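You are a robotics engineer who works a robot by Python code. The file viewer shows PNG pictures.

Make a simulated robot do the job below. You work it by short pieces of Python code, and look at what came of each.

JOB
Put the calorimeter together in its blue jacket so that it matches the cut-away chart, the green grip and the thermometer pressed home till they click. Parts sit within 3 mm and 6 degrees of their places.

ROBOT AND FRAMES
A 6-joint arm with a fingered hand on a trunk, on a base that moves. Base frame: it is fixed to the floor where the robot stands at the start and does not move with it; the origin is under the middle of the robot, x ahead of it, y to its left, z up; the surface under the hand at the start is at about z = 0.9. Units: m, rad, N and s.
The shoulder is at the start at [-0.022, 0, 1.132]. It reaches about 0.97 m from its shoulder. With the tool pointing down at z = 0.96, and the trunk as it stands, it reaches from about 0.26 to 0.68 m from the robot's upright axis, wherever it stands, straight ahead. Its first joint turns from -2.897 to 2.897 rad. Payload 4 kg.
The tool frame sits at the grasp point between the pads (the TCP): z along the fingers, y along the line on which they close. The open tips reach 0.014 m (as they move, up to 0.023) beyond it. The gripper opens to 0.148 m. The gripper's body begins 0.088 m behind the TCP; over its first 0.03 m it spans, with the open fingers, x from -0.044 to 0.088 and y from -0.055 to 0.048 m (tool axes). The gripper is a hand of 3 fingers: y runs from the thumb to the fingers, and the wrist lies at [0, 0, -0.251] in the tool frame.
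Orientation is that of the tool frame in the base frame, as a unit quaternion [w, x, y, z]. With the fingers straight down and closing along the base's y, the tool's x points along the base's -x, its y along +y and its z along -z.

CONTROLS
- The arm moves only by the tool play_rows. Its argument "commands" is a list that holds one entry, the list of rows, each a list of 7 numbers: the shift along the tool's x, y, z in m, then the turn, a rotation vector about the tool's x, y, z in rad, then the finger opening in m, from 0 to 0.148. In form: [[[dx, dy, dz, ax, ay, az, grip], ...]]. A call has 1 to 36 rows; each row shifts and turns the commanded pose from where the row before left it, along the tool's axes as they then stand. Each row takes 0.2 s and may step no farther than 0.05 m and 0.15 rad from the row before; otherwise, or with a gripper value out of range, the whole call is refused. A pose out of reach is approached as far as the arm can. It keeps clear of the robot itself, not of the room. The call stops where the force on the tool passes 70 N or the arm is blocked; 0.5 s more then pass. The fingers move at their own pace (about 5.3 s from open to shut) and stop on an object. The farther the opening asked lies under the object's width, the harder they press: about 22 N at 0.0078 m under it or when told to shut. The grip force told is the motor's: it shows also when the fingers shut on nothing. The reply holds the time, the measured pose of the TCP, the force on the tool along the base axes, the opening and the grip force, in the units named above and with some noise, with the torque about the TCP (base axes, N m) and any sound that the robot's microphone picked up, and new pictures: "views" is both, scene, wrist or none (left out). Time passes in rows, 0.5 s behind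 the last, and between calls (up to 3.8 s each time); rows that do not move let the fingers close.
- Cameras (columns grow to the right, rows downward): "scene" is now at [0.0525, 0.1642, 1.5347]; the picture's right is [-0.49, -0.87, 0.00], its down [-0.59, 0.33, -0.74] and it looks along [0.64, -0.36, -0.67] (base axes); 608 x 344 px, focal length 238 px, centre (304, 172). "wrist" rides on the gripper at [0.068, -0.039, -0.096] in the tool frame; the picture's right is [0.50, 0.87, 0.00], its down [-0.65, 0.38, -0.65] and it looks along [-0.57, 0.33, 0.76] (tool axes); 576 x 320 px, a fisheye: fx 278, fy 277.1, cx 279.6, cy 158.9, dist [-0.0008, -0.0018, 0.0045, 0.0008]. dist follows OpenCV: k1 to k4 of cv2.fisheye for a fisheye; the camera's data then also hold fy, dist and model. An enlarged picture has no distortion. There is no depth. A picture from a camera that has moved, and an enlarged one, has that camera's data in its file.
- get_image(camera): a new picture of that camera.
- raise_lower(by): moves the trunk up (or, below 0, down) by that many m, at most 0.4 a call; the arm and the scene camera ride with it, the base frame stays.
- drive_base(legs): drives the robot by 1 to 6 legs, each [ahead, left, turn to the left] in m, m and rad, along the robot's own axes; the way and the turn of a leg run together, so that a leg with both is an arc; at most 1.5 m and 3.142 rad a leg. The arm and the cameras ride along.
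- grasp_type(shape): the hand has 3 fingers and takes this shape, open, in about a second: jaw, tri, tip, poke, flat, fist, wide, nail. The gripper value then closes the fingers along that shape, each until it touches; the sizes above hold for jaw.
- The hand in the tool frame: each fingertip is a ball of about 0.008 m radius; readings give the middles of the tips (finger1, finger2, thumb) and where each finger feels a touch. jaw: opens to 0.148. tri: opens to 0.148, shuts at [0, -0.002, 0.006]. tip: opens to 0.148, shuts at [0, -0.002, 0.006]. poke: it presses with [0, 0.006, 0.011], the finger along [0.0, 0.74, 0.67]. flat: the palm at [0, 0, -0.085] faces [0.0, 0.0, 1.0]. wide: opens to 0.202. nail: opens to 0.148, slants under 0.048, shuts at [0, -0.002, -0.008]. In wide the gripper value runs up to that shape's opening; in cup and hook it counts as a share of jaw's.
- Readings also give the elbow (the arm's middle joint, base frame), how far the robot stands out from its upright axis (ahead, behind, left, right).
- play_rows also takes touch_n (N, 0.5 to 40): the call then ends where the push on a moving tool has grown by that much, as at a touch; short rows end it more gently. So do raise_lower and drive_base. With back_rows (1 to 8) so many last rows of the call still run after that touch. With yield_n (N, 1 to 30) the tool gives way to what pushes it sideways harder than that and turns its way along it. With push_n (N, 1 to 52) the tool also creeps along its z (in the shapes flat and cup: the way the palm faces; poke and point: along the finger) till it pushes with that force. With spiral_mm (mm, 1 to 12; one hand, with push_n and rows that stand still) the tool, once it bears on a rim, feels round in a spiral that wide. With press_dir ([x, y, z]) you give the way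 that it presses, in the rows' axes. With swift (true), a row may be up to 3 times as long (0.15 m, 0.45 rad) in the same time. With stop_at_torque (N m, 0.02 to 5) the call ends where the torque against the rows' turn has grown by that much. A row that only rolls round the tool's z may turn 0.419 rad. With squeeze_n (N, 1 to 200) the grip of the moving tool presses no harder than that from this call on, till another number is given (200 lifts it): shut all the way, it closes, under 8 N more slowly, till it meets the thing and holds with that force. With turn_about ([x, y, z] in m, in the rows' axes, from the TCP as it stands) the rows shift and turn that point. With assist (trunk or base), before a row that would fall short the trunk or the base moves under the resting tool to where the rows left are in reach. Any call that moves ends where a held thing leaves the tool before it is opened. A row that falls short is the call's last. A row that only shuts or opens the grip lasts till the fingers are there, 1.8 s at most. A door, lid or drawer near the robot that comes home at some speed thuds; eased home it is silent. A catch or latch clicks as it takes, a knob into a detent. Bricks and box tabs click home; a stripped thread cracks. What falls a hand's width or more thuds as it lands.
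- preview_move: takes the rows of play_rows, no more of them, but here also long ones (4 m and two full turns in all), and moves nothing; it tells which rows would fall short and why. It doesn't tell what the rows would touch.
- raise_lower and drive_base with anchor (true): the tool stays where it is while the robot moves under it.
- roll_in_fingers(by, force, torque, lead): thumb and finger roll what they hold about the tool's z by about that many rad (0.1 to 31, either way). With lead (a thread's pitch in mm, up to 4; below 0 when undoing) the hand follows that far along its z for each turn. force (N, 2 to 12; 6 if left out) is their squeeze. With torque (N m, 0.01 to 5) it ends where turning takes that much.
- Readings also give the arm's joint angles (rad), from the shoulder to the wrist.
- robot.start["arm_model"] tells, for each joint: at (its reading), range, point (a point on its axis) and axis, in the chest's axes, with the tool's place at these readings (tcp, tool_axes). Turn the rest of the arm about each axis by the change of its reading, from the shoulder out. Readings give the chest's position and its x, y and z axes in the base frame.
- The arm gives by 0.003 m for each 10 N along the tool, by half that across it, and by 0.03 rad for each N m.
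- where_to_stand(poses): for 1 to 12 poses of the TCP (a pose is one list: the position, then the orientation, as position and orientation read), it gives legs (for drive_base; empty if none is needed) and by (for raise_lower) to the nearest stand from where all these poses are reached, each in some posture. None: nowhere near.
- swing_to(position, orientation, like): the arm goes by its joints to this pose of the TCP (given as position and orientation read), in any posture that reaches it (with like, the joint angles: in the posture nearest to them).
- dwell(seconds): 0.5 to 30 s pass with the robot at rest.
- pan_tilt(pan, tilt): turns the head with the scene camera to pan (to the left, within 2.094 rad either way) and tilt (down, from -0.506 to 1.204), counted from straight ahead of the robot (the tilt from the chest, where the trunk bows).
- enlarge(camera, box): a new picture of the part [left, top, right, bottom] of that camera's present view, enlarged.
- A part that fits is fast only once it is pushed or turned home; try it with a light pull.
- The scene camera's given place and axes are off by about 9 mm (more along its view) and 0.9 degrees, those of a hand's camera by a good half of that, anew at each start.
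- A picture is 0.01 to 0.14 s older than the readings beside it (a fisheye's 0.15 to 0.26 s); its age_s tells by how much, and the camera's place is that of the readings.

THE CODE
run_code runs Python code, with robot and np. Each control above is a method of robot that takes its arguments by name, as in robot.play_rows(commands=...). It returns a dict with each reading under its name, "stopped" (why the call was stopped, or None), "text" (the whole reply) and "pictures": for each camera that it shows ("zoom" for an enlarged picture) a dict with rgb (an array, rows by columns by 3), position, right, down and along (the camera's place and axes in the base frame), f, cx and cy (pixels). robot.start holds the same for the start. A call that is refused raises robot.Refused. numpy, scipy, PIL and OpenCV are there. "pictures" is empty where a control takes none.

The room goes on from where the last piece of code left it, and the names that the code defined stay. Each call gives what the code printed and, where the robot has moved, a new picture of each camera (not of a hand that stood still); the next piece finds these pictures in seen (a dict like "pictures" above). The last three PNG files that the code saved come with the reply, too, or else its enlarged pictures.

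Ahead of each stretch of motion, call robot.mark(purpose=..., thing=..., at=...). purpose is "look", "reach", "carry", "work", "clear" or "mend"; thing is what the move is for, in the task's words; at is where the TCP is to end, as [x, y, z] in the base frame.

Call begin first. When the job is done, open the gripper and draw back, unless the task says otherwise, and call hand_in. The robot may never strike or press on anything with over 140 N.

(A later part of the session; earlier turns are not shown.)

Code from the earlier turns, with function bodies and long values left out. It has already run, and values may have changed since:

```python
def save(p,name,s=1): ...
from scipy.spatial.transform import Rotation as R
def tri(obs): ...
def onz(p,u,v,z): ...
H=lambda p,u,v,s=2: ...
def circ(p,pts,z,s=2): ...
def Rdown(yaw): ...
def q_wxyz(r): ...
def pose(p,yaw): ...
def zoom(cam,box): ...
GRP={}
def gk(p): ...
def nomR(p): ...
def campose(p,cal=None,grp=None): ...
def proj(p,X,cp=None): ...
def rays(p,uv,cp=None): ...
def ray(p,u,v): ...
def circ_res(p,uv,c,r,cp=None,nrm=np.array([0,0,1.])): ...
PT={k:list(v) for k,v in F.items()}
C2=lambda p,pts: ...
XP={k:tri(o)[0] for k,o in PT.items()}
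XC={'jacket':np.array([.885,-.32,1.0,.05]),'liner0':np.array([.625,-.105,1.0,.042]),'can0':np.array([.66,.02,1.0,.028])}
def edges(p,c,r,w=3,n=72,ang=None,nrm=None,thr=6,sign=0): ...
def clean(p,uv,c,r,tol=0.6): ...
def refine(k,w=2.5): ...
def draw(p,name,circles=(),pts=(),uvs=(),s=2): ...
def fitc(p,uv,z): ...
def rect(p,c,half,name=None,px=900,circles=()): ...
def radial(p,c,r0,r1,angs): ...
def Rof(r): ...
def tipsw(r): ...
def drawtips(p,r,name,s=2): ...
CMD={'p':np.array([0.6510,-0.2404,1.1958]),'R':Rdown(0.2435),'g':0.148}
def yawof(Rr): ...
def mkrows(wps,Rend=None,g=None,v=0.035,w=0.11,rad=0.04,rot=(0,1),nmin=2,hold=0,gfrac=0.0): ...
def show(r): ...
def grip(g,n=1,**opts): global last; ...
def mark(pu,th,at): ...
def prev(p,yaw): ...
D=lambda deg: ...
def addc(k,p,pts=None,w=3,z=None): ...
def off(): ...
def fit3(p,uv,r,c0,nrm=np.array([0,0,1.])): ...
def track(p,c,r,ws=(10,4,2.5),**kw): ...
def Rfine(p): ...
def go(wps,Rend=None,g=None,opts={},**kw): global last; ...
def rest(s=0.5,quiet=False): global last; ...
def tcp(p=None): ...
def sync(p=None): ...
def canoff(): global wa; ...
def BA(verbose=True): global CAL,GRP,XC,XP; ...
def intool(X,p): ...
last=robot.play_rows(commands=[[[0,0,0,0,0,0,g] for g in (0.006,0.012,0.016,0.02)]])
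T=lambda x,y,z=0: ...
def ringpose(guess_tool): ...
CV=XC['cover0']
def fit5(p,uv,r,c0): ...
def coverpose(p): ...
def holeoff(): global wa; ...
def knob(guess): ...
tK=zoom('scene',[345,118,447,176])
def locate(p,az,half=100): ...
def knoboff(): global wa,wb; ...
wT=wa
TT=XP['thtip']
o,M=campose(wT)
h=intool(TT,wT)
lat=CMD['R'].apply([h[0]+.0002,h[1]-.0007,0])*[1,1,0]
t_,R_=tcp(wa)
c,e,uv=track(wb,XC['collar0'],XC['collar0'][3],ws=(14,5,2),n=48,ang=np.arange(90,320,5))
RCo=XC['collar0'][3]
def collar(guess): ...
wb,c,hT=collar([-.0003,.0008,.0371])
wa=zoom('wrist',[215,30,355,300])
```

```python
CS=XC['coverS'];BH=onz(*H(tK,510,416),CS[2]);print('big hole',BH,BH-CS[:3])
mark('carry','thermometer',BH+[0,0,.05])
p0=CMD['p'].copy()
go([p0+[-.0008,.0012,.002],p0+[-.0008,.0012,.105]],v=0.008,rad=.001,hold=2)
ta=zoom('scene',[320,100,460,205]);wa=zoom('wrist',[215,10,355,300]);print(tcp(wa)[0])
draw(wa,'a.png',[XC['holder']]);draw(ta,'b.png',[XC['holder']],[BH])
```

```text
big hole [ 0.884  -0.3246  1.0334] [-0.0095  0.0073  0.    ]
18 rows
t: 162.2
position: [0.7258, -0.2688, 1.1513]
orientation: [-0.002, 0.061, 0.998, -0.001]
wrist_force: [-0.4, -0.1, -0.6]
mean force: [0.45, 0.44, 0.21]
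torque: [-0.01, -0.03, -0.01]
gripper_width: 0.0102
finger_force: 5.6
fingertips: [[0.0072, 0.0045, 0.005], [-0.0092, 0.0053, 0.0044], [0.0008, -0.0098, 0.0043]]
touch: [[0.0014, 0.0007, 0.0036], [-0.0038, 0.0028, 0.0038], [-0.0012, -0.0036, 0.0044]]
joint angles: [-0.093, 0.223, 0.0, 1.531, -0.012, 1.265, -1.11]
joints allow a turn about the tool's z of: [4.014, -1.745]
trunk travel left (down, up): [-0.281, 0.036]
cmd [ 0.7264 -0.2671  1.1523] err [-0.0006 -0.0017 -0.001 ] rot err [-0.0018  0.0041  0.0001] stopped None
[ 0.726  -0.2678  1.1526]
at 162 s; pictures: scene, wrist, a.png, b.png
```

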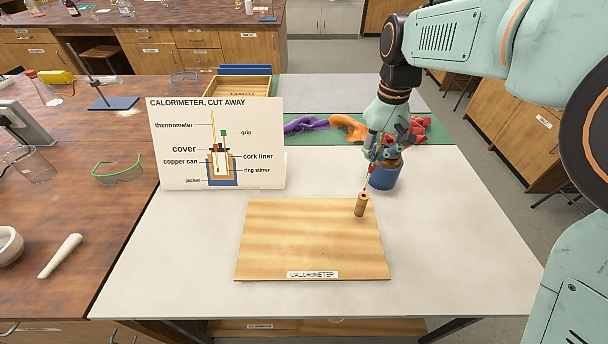

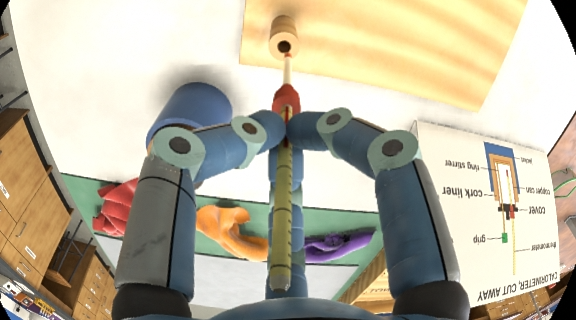

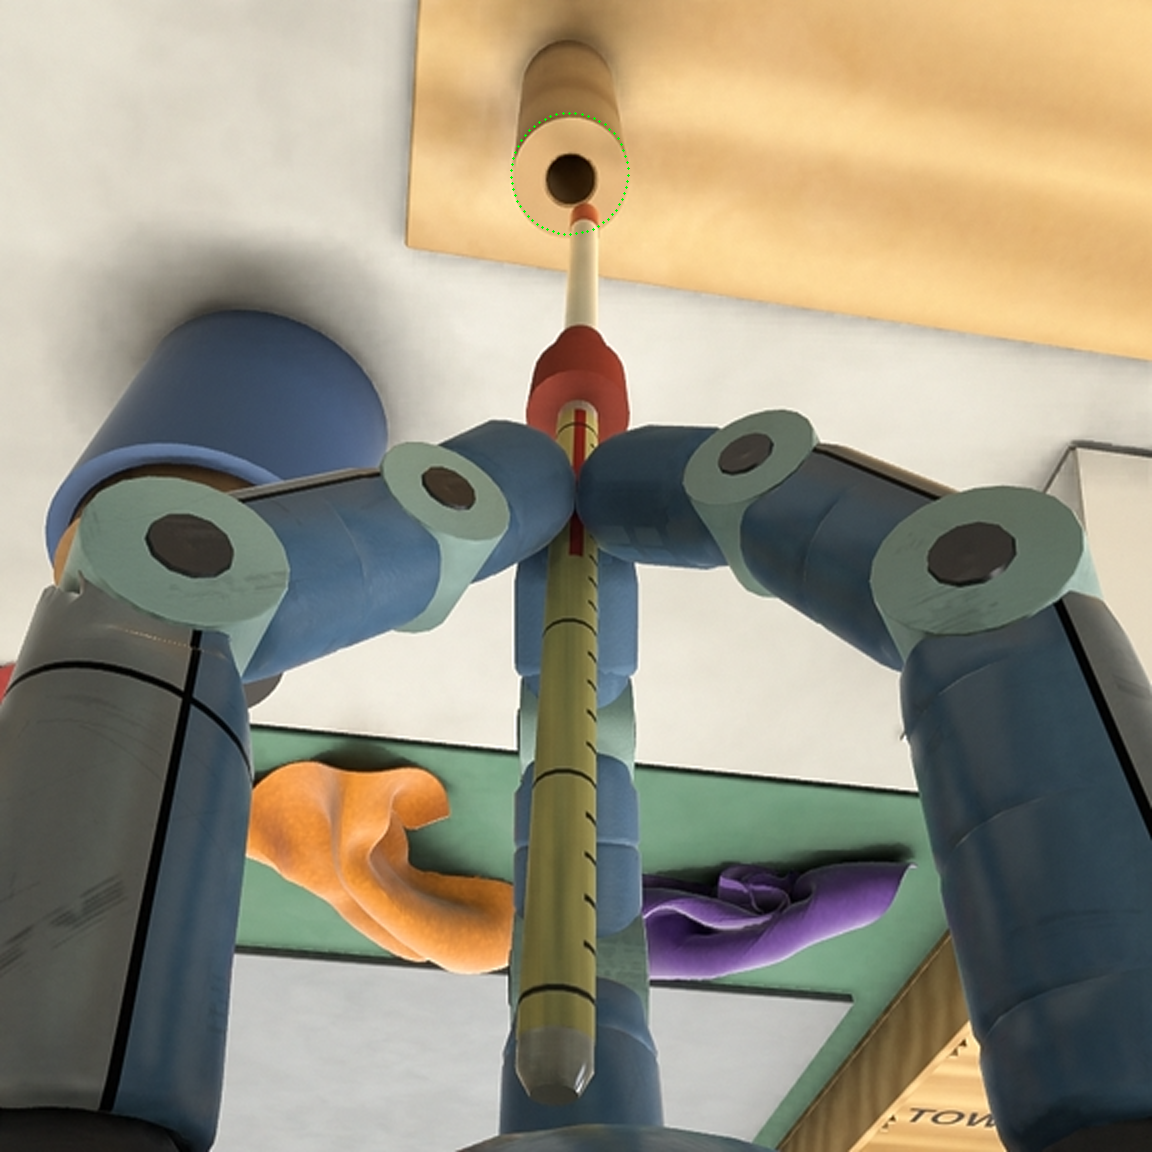

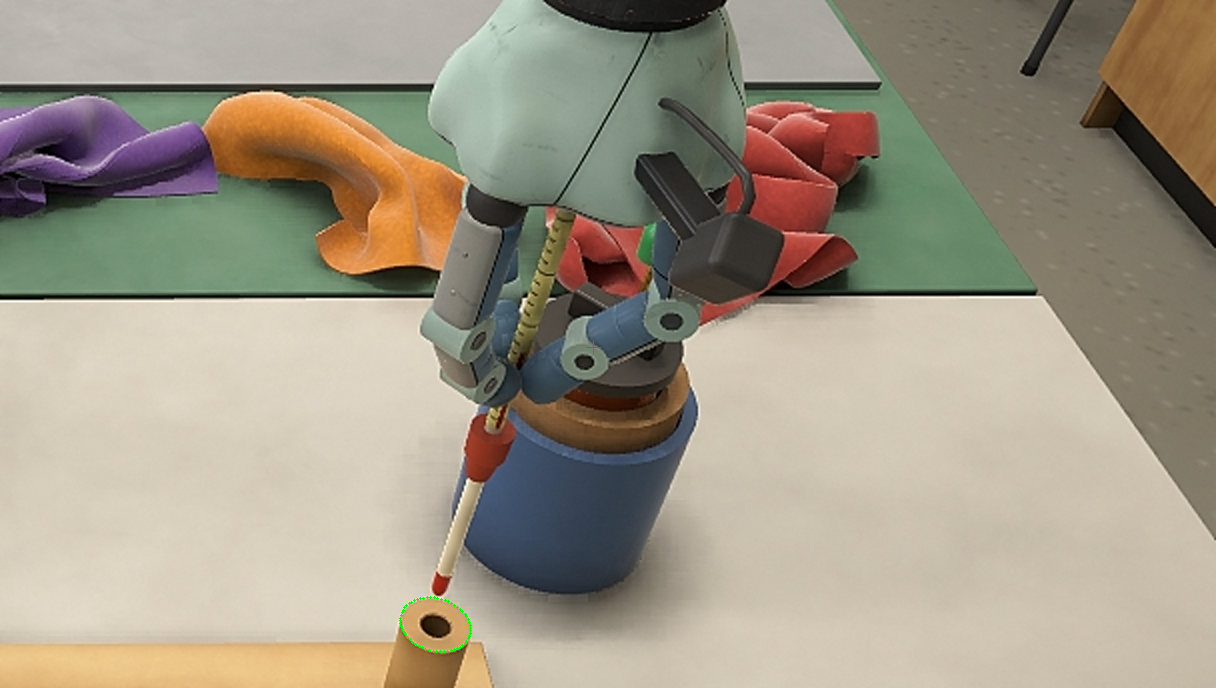

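```python
Hd=XC['holder'];c,e,uv=track(wa,Hd,Hd[3],ws=(4,2),thr=3);c=fitc(wa,uv,Hd[2]);print(c-Hd)
GRP[gk(wa)]=np.r_[nomR(wa).T@(Hd[:3]-c[:3]),0,0,0]
tip,e=tri([H(wa,586,216),H(ta,439.5,589)]);print(tip,e,intool(tip,wa))
t_,R_=tcp(wa)
for zz in (0.128,0.131,0.134): print(zz,intool(onz(*H(wa,586,216),t_[2]-zz),wa),intool(onz(*H(ta,439.5,589),t_[2]-zz),wa))
for zz in (-.069,-.070,-.071): print('top',intool(onz(*H(wa,553,1094),t_[2]-zz),wa))
wb=zoom('wrist',[237,35,333,131]);draw(wb,'a.png',[Hd])
for z in (1.18,1.19): print(prev([BH[0],BH[1],z],-7))
```

```text
[0.0009 0.0005 0.     0.    ]
[ 0.7252 -0.2641  1.0212] [np.float64(0.0003555920767623227), np.float64(0.00035559207676249903)] [0.0002 0.0044 0.1314]
0.128 [0.0011 0.0041 0.128 ] [0.0035 0.0041 0.128 ]
0.131 [0.0002 0.0047 0.131 ] [0.0008 0.0041 0.131 ]
0.134 [-0.0007  0.0053  0.134 ] [-0.0019  0.0041  0.134 ]
top [-0.0049 -0.0007 -0.069 ]
top [-0.0028 -0.002  -0.07  ]
top [-0.0006 -0.0032 -0.071 ]
every row is in reach
every row is in reach
at 162 s; pictures: scene, wrist, a.png
```

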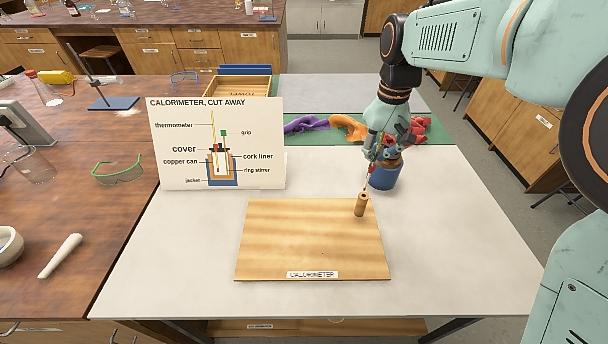

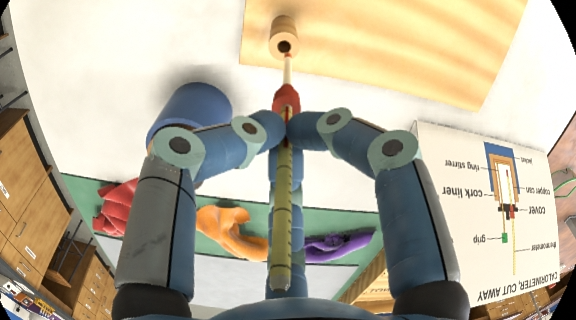

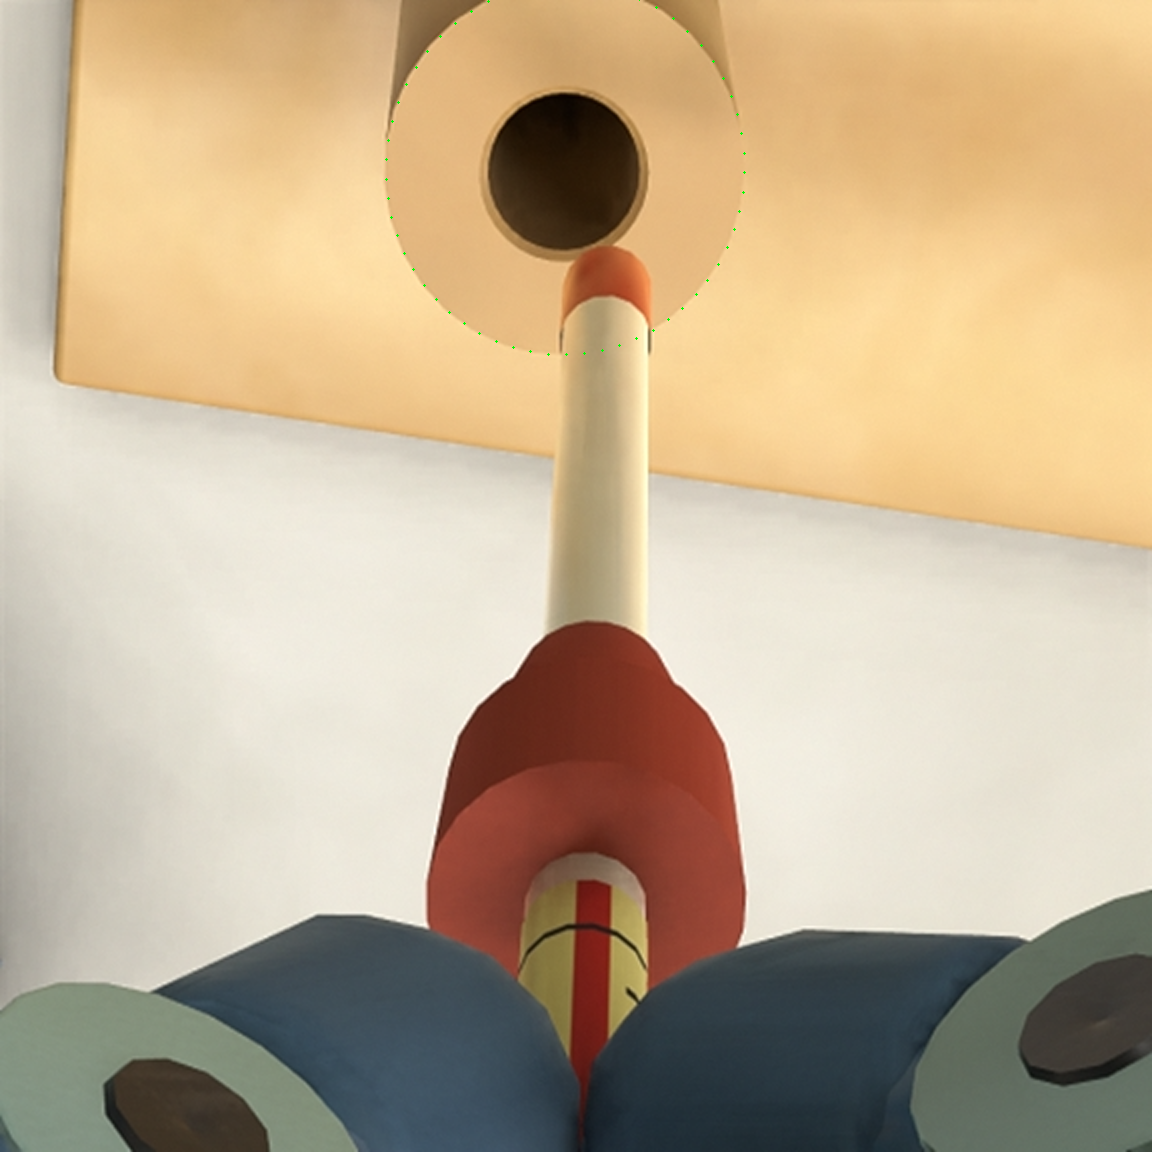

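```python
hTip=np.array([0.0004,0.0044,0.1314]);ax=np.array([0.0119,0.0337,1]);ax/=np.linalg.norm(ax)
Rt=D(-7)*R.from_rotvec(np.cross(ax,[0,0,1]));print(Rt.apply(ax))
tg=BH+[0,0,.003+.009]-Rt.apply(hTip);print(tg)
go([[0.775,-0.285,1.18],tg],Rt,v=0.014,rad=.04,hold=3)
wa=zoom('wrist',[205,0,365,140]);wb=zoom('wrist',[237,15,333,111]);ta=zoom('scene',[340,118,442,176]);print(tcp(wa)[0])
locate(wa,23,150)
draw(wb,'a.png',[CS,np.r_[BH,.0061]]);draw(ta,'b.png',[CS],[BH])
```

```text
[-0.  0. -1.]
[ 0.8828 -0.3245  1.1769]
18 rows
t: 165.9
position: [0.881, -0.3254, 1.1736]
orientation: [0.004, 0.062, 0.998, -0.016]
wrist_force: [0.4, 1.2, -0.1]
mean force: [0.05, -0.15, -0.3]
torque: [-0.01, 0.02, -0.01]
gripper_width: 0.0102
finger_force: 5.6
fingertips: [[0.0082, 0.005, 0.0041], [-0.0092, 0.0053, 0.0044], [0.0008, -0.0098, 0.0043]]
touch: [[0.0022, 0.0015, 0.0036], [-0.0041, 0.0019, 0.0035], [-0.0012, -0.003, 0.0038]]
joint angles: [0.07, 0.695, 0.0, 0.674, -0.024, 1.648, -1.276]
joints allow a turn about the tool's z of: [4.189, -1.745]
trunk travel left (down, up): [-0.281, 0.036]
cmd [ 0.8828 -0.3245  1.1769] err [-0.0018 -0.0009 -0.0033] rot err [ 0.0025  0.0016 -0.0019] stopped None
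[ 0.8808 -0.325   1.175 ]
  jacket2 [0.0003 0.     0.0002] 0.09 97
  linerS [0.0003 0.0002 0.0003] 0.12 90
at 166 s; pictures: scene, wrist, a.png, b.png
```

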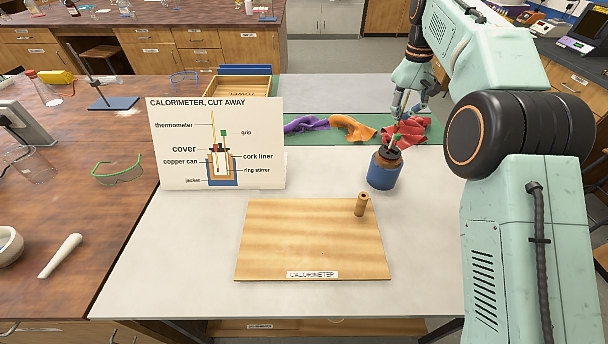

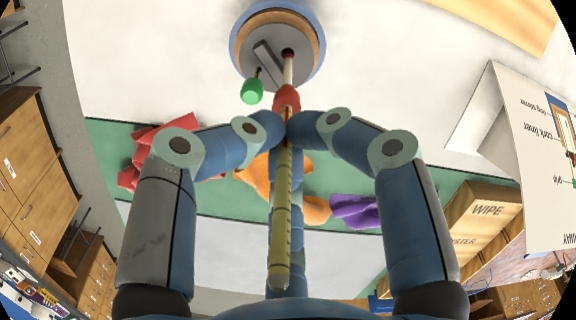

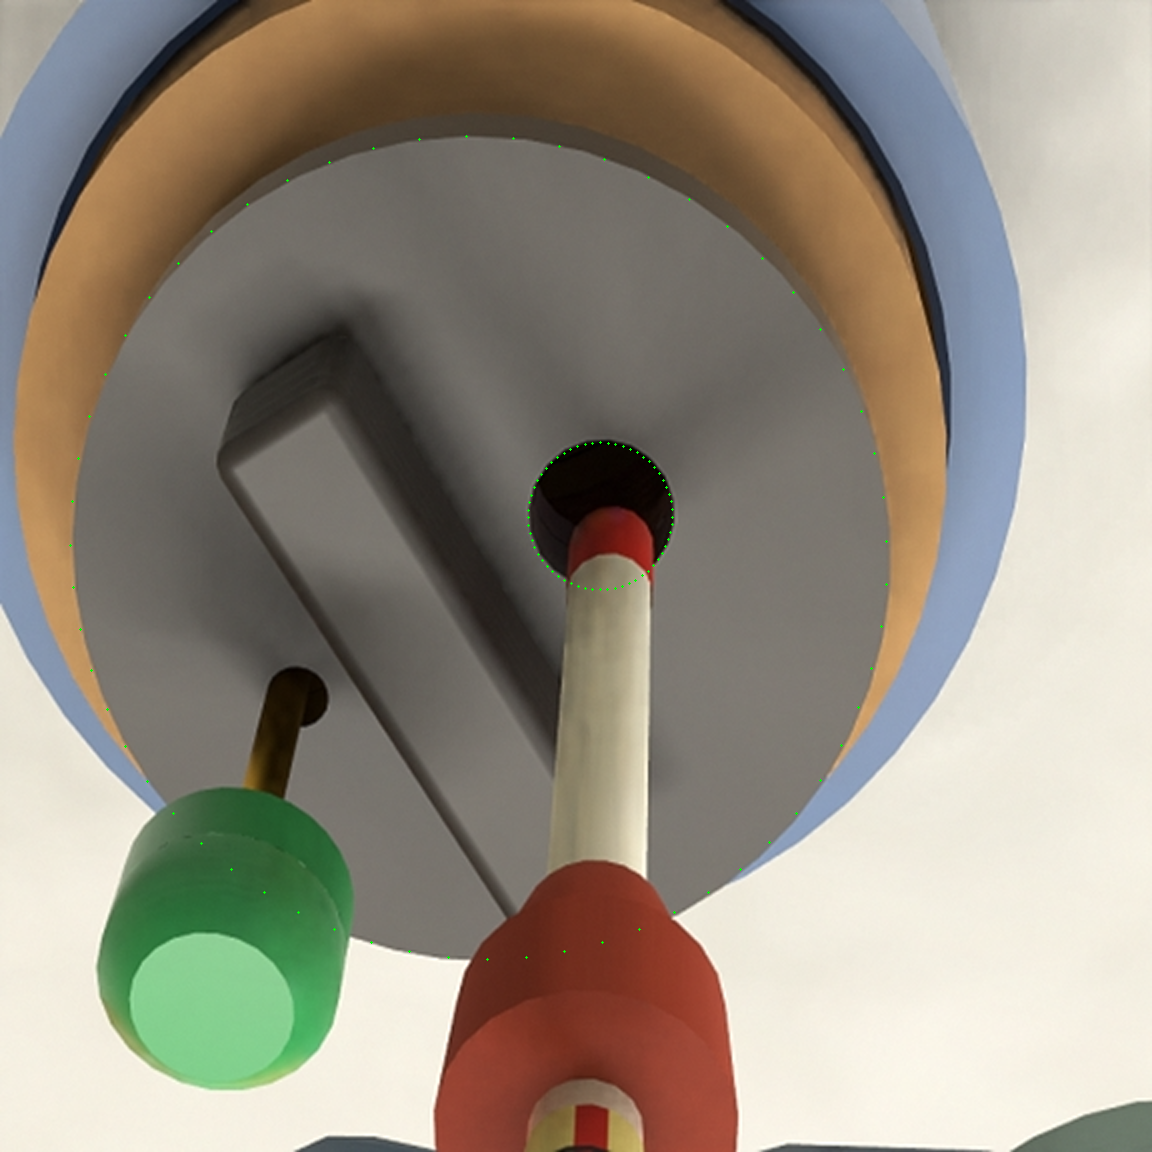

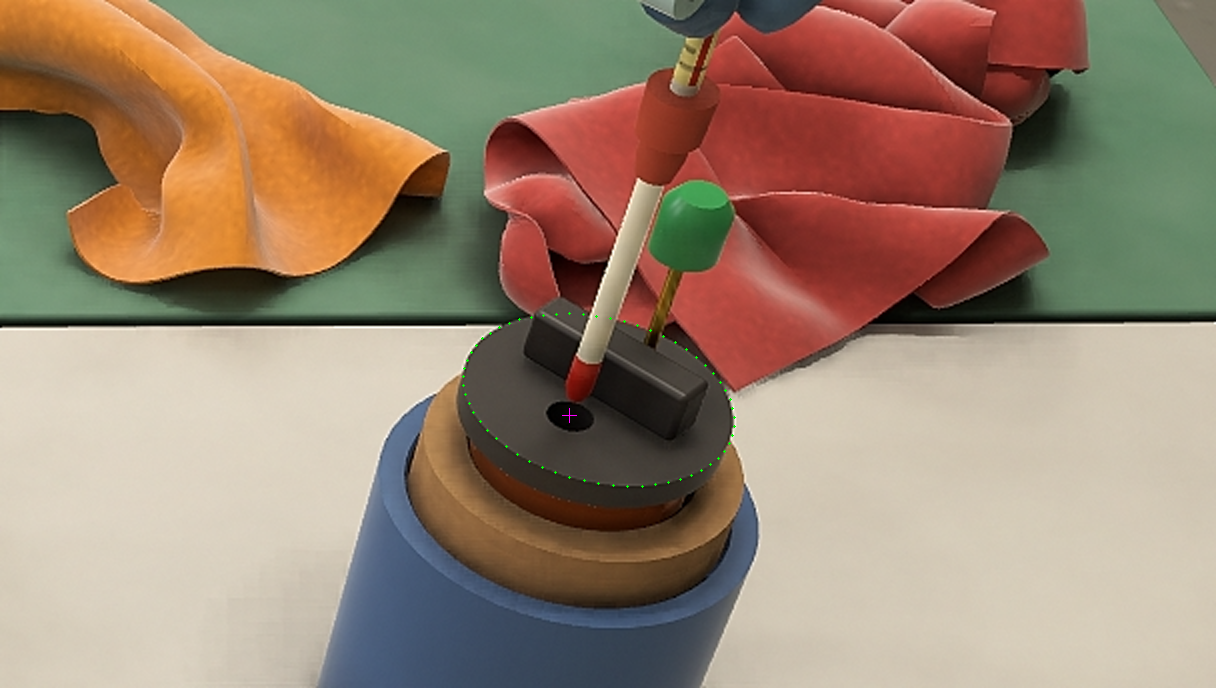

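```python
tip,e=tri([H(wb,612,549),H(ta,579,389)]);print(tip-BH,e,intool(tip,wb))
t_,R_=tcp(wb);tip2=onz(*H(wb,612,549),t_[2]-.1315);print(tip2-BH)
d=-((tip+tip2)/2-BH)*[1,1,0];assert np.linalg.norm(d)<0.004
p0=CMD['p'].copy()
go([p0+d+[0,0,-.004],p0+d+[0,0,-.075]],v=0.005,rad=.002,opts=dict(touch_n=2),hold=2)
wa=zoom('wrist',[185,0,385,210]);wb=zoom('wrist',[237,45,333,141]);ta=zoom('scene',[340,118,442,176]);print(tcp(wa)[0])
locate(wa,203,90)
draw(wb,'a.png',[CS,np.r_[BH,.0061]]);draw(ta,'b.png',[CS],[BH])
```

```text
[-0.0015  0.0004  0.0107] [np.float64(0.00013769799326204517), np.float64(0.00013769799326201316)] [-0.0002  0.0051  0.1306]
[-0.0013  0.0006  0.0101]
20 rows
t: 170.2
position: [0.8827, -0.3253, 1.1009]
orientation: [0.004, 0.062, 0.998, -0.016]
wrist_force: [-0.1, -0.5, 0.1]
mean force: [0.05, -0.33, 0.07]
torque: [0.0, 0.02, -0.04]
gripper_width: 0.0096
finger_force: 5.5
fingertips: [[0.0079, 0.0051, 0.0044], [-0.0081, 0.0054, 0.004], [0.0008, -0.0098, 0.0043]]
touch: [[0.0025, 0.0014, 0.0038], [-0.0036, 0.0014, 0.0038], [-0.0014, -0.0037, 0.0039]]
joint angles: [0.07, 0.674, 0.0, 0.923, -0.024, 1.417, -1.271]
joints allow a turn about the tool's z of: [4.189, -1.745]
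trunk travel left (down, up): [-0.281, 0.036]
cmd [ 0.8842 -0.325   1.1019] err [-0.0015 -0.0003 -0.001 ] rot err [ 0.0025  0.0016 -0.0019] stopped None
[ 0.8834 -0.3263  1.1005]
  jacket2 [ 0.0012 -0.0003 -0.0007] 0.11 72
  linerS [ 0.0012 -0.0002 -0.0006] 0.08 72
at 170 s; pictures: scene, wrist, a.png, b.png
```

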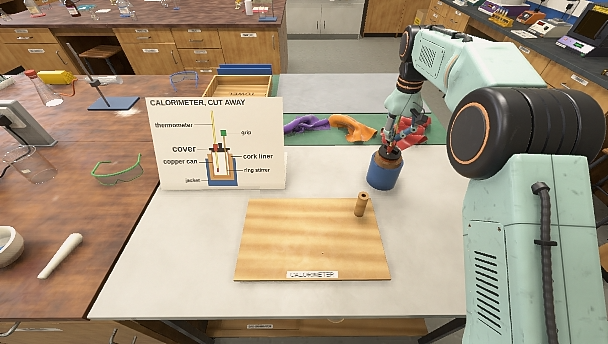

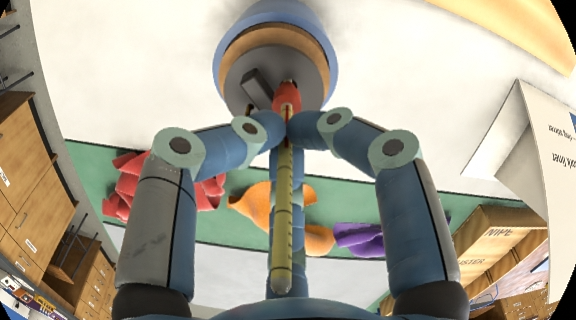

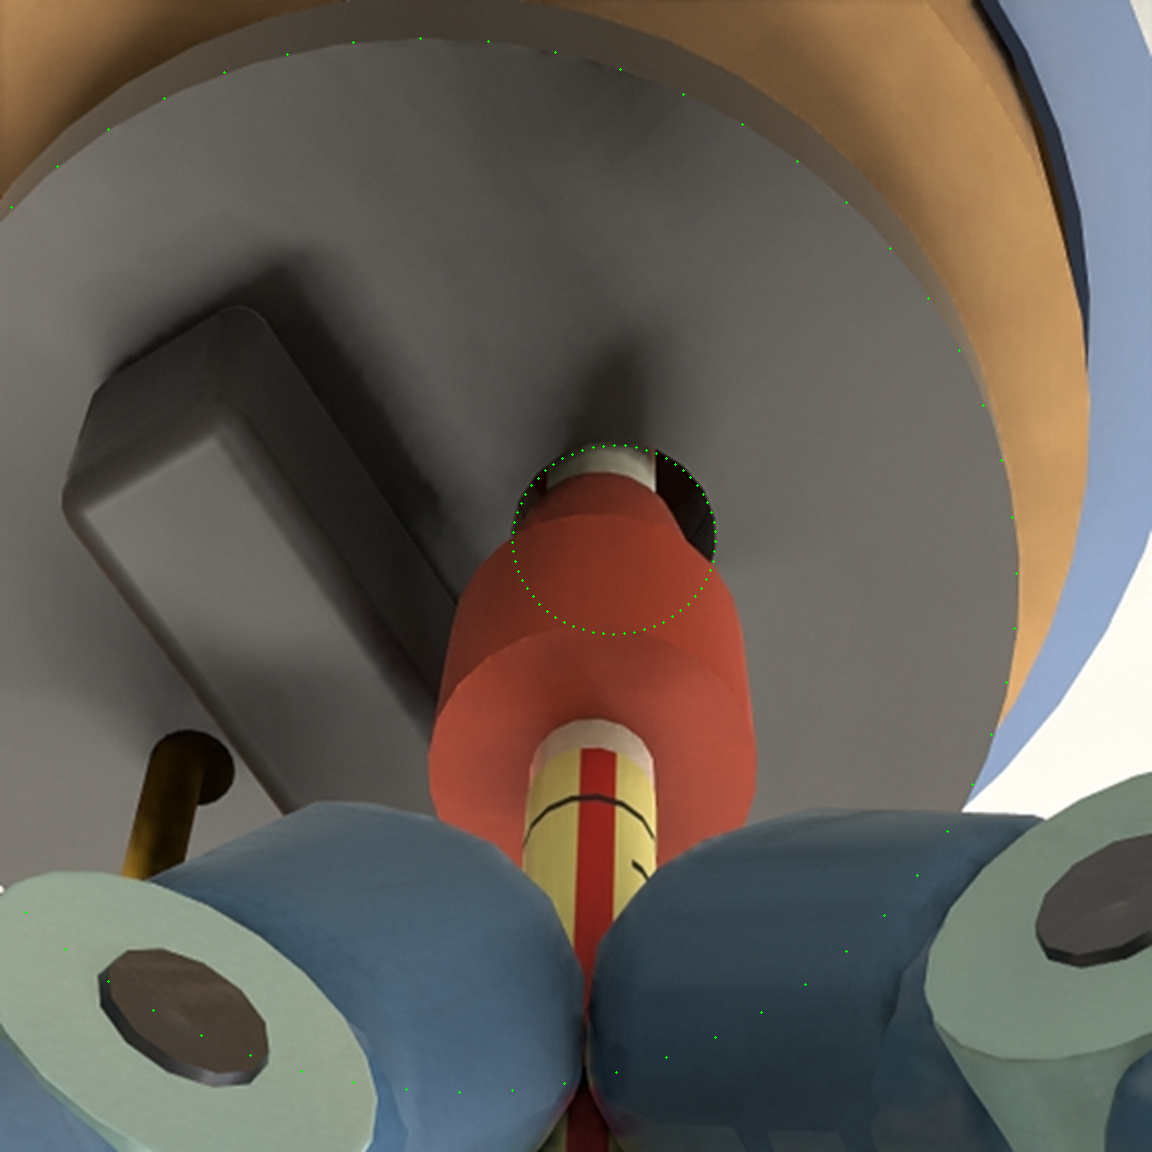

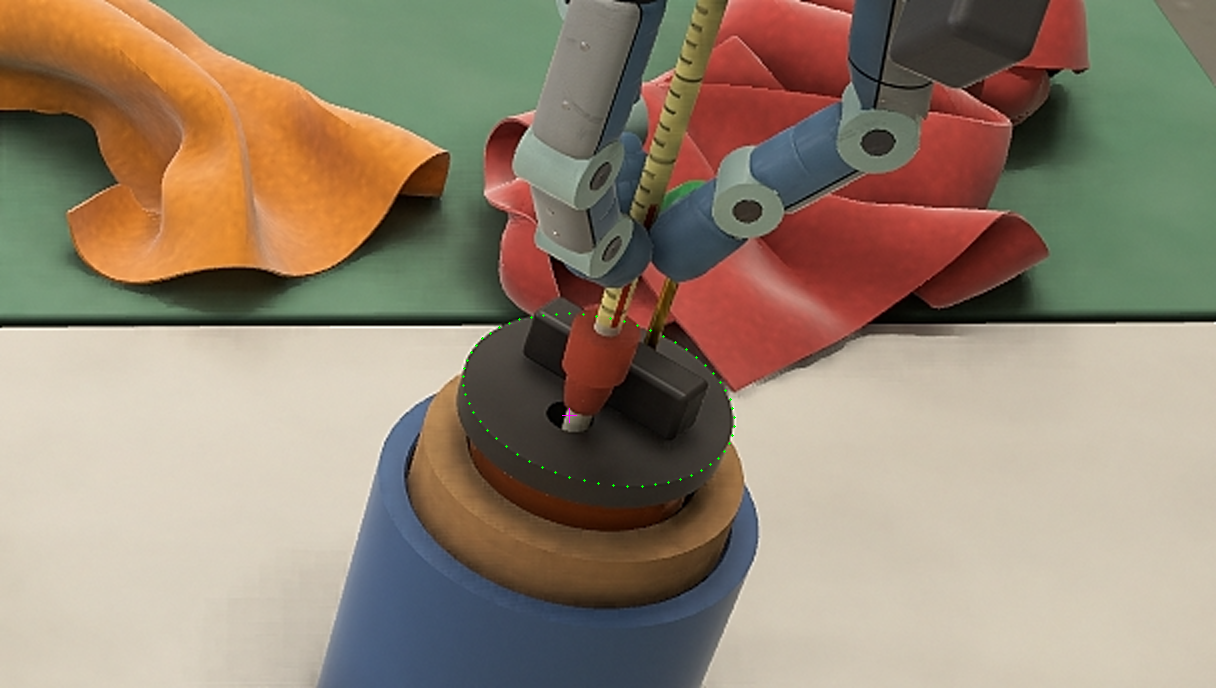

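```python
t_,R_=tcp(wb);o,M=campose(wb)
zc=t_[2]+.0007-.037
c=fitc(*C2(wb,[(430,765),(480,668),(595,635),(710,672),(757,765)]),zc);print(c,c[:3]-BH)
print('scene',onz(*H(ta,607.5,329),zc)-BH)
d=-(c[:3]-BH)*[1,1,0];assert np.linalg.norm(d)<0.003
mark('work','thermometer',BH+[0,0,.05])
p0=CMD['p'].copy()
go([p0+d+[0,0,-.002],p0+d+[0,0,-.020]],v=0.002,rad=.001,opts=dict(touch_n=5),hold=2)
rest(0.5)
wa=zoom('wrist',[185,0,385,210]);wb=zoom('wrist',[237,45,333,141]);ta=zoom('scene',[340,118,442,176]);print(tcp(wa)[0])
locate(wa,203,85)
draw(wb,'a.png',[CS,np.r_[BH,.0085],np.r_[BH+[0,0,.013],.0085]]);draw(ta,'b.png',[CS,np.r_[BH+[0,0,.013],.0085]])
```

```text
[ 0.8828 -0.3261  1.0642  0.0085] [-0.0012 -0.0014  0.0308]
scene [-0.001  -0.0019  0.0308]
15 rows
t: 173.4
position: [0.8839, -0.3241, 1.0804]
orientation: [0.004, 0.062, 0.998, -0.016]
wrist_force: [-0.1, -0.8, 2.4]
mean force: [0.43, -0.32, 3.25]
torque: [-0.01, 0.02, 0.0]
gripper_width: 0.0097
finger_force: 5.3
fingertips: [[0.0079, 0.0051, 0.0044], [-0.0081, 0.0054, 0.004], [0.0008, -0.0098, 0.0043]]
touch: [[0.0027, 0.0006, 0.0046], [-0.0028, 0.0, 0.0041], [-0.0013, -0.0041, 0.0034]]
joint angles: [0.068, 0.684, 0.0, 0.962, -0.024, 1.37, -1.267]
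joints allow a turn about the tool's z of: [4.189, -1.745]
trunk travel left (down, up): [-0.281, 0.036]
heard: snap
cmd [ 0.8854 -0.3235  1.0819] err [-0.0015 -0.0006 -0.0015] rot err [ 0.0025  0.0016 -0.0019] stopped None
t: 173.9
position: [0.8839, -0.3242, 1.0804]
orientation: [0.004, 0.062, 0.998, -0.016]
wrist_force: [0.0, 0.1, 2.4]
mean force: [0.28, -0.31, 2.71]
torque: [0.01, 0.03, 0.0]
gripper_width: 0.0095
finger_force: 5.1
fingertips: [[0.0079, 0.0051, 0.0044], [-0.0081, 0.0054, 0.004], [0.0008, -0.0098, 0.0043]]
touch: [[0.0021, 0.0003, 0.0037], [-0.0031, 0.0005, 0.0039], [-0.0009, -0.0041, 0.0041]]
joint angles: [0.068, 0.684, 0.0, 0.962, -0.024, 1.37, -1.267]
trunk travel left (down, up): [-0.281, 0.036]
cmd [ 0.8854 -0.3235  1.0819] err [-0.0015 -0.0007 -0.0015] rot err [ 0.0025  0.0016 -0.0019] stopped None
[ 0.8835 -0.324   1.0827]
  jacket2 [ 0.0006 -0.0001  0.0011] 0.11 68
  linerS [0.0005 0.0002 0.0012] 0.11 62
at 174 s; pictures: scene, wrist, a.png, b.png
```

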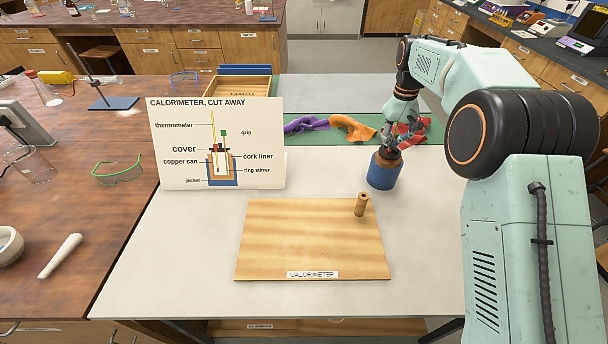

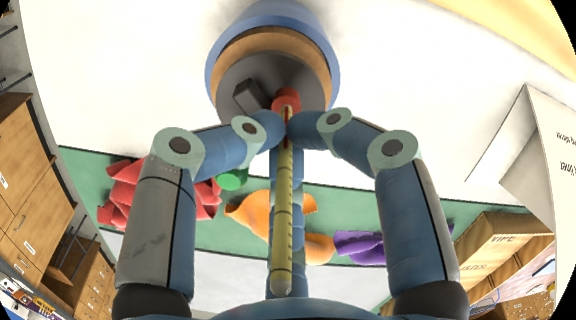

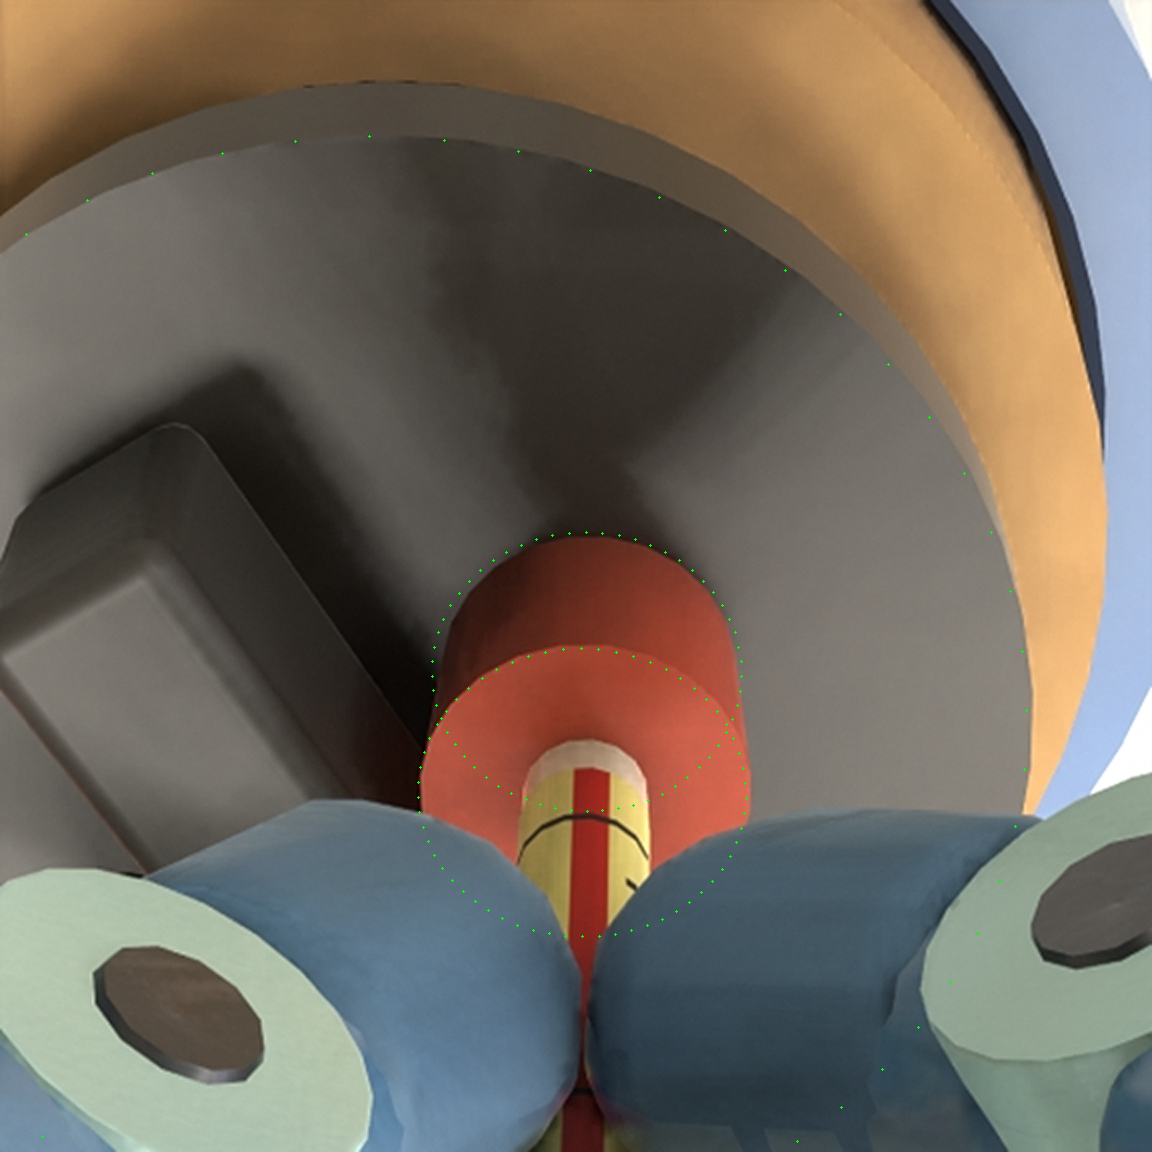

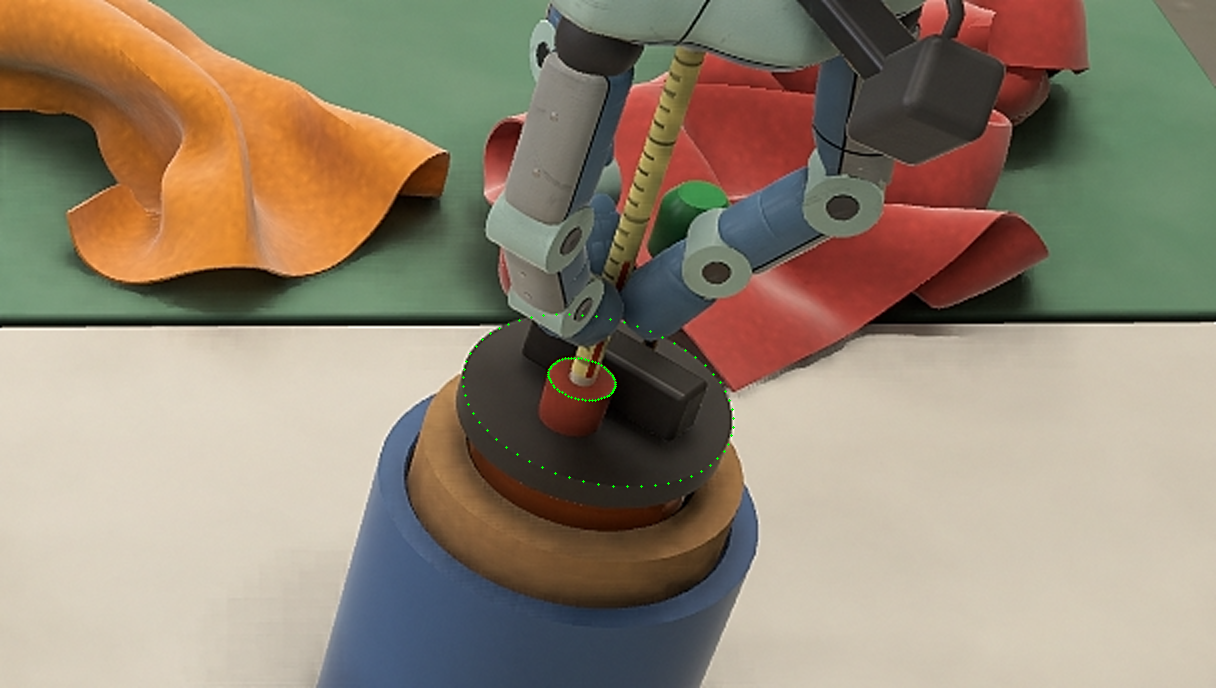

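```python
p0=CMD['p'].copy()
mark('work','thermometer',p0+[0,0,.0045])
go([p0+[0,0,.0045]],v=0.002,opts=dict(touch_n=3),hold=2)
wa=zoom('wrist',[185,0,385,210]);wb=zoom('wrist',[237,45,333,141]);ta=zoom('scene',[340,118,442,176])
locate(wa,203,85)
c,e,uv=track(wa,CS[:3]+[0,0,.002],CV[3],ws=(4,2),ang=np.arange(115,290,3),thr=2);print('cover rise',c-CS[:3],e)
draw(wb,'a.png',[CS,np.r_[BH+[0,0,.013],.0085]]);draw(ta,'b.png',[CS,np.r_[BH+[0,0,.013],.0085]])
```

```text
7 rows
t: 175.5
position: [0.886, -0.3243, 1.0848]
orientation: [0.004, 0.062, 0.998, -0.016]
wrist_force: [-0.4, -1.2, -1.5]
mean force: [-0.43, -0.14, -1.36]
torque: [0.02, 0.01, -0.01]
gripper_width: 0.0102
finger_force: 4.1
fingertips: [[0.0082, 0.0041, 0.005], [-0.0085, 0.0046, 0.0036], [0.0, -0.0112, 0.004]]
touch: [[0.0019, 0.0014, 0.0057], [-0.0027, 0.0008, 0.0033], [-0.0013, -0.0041, 0.0038]]
joint angles: [0.068, 0.689, 0.0, 0.944, -0.024, 1.382, -1.267]
joints allow a turn about the tool's z of: [4.189, -1.745]
trunk travel left (down, up): [-0.281, 0.036]
cmd [ 0.8854 -0.3235  1.0864] err [ 0.0006 -0.0008 -0.0016] rot err [ 0.0025  0.0016 -0.0019] stopped None
  jacket2 [ 0.0018  0.0001 -0.0011] 0.11 68
  linerS [ 0.0016  0.0004 -0.001 ] 0.12 64
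cover rise [-0.      0.0003  0.0023] 0.25417842333125495
at 176 s; pictures: scene, wrist, a.png, b.png
```

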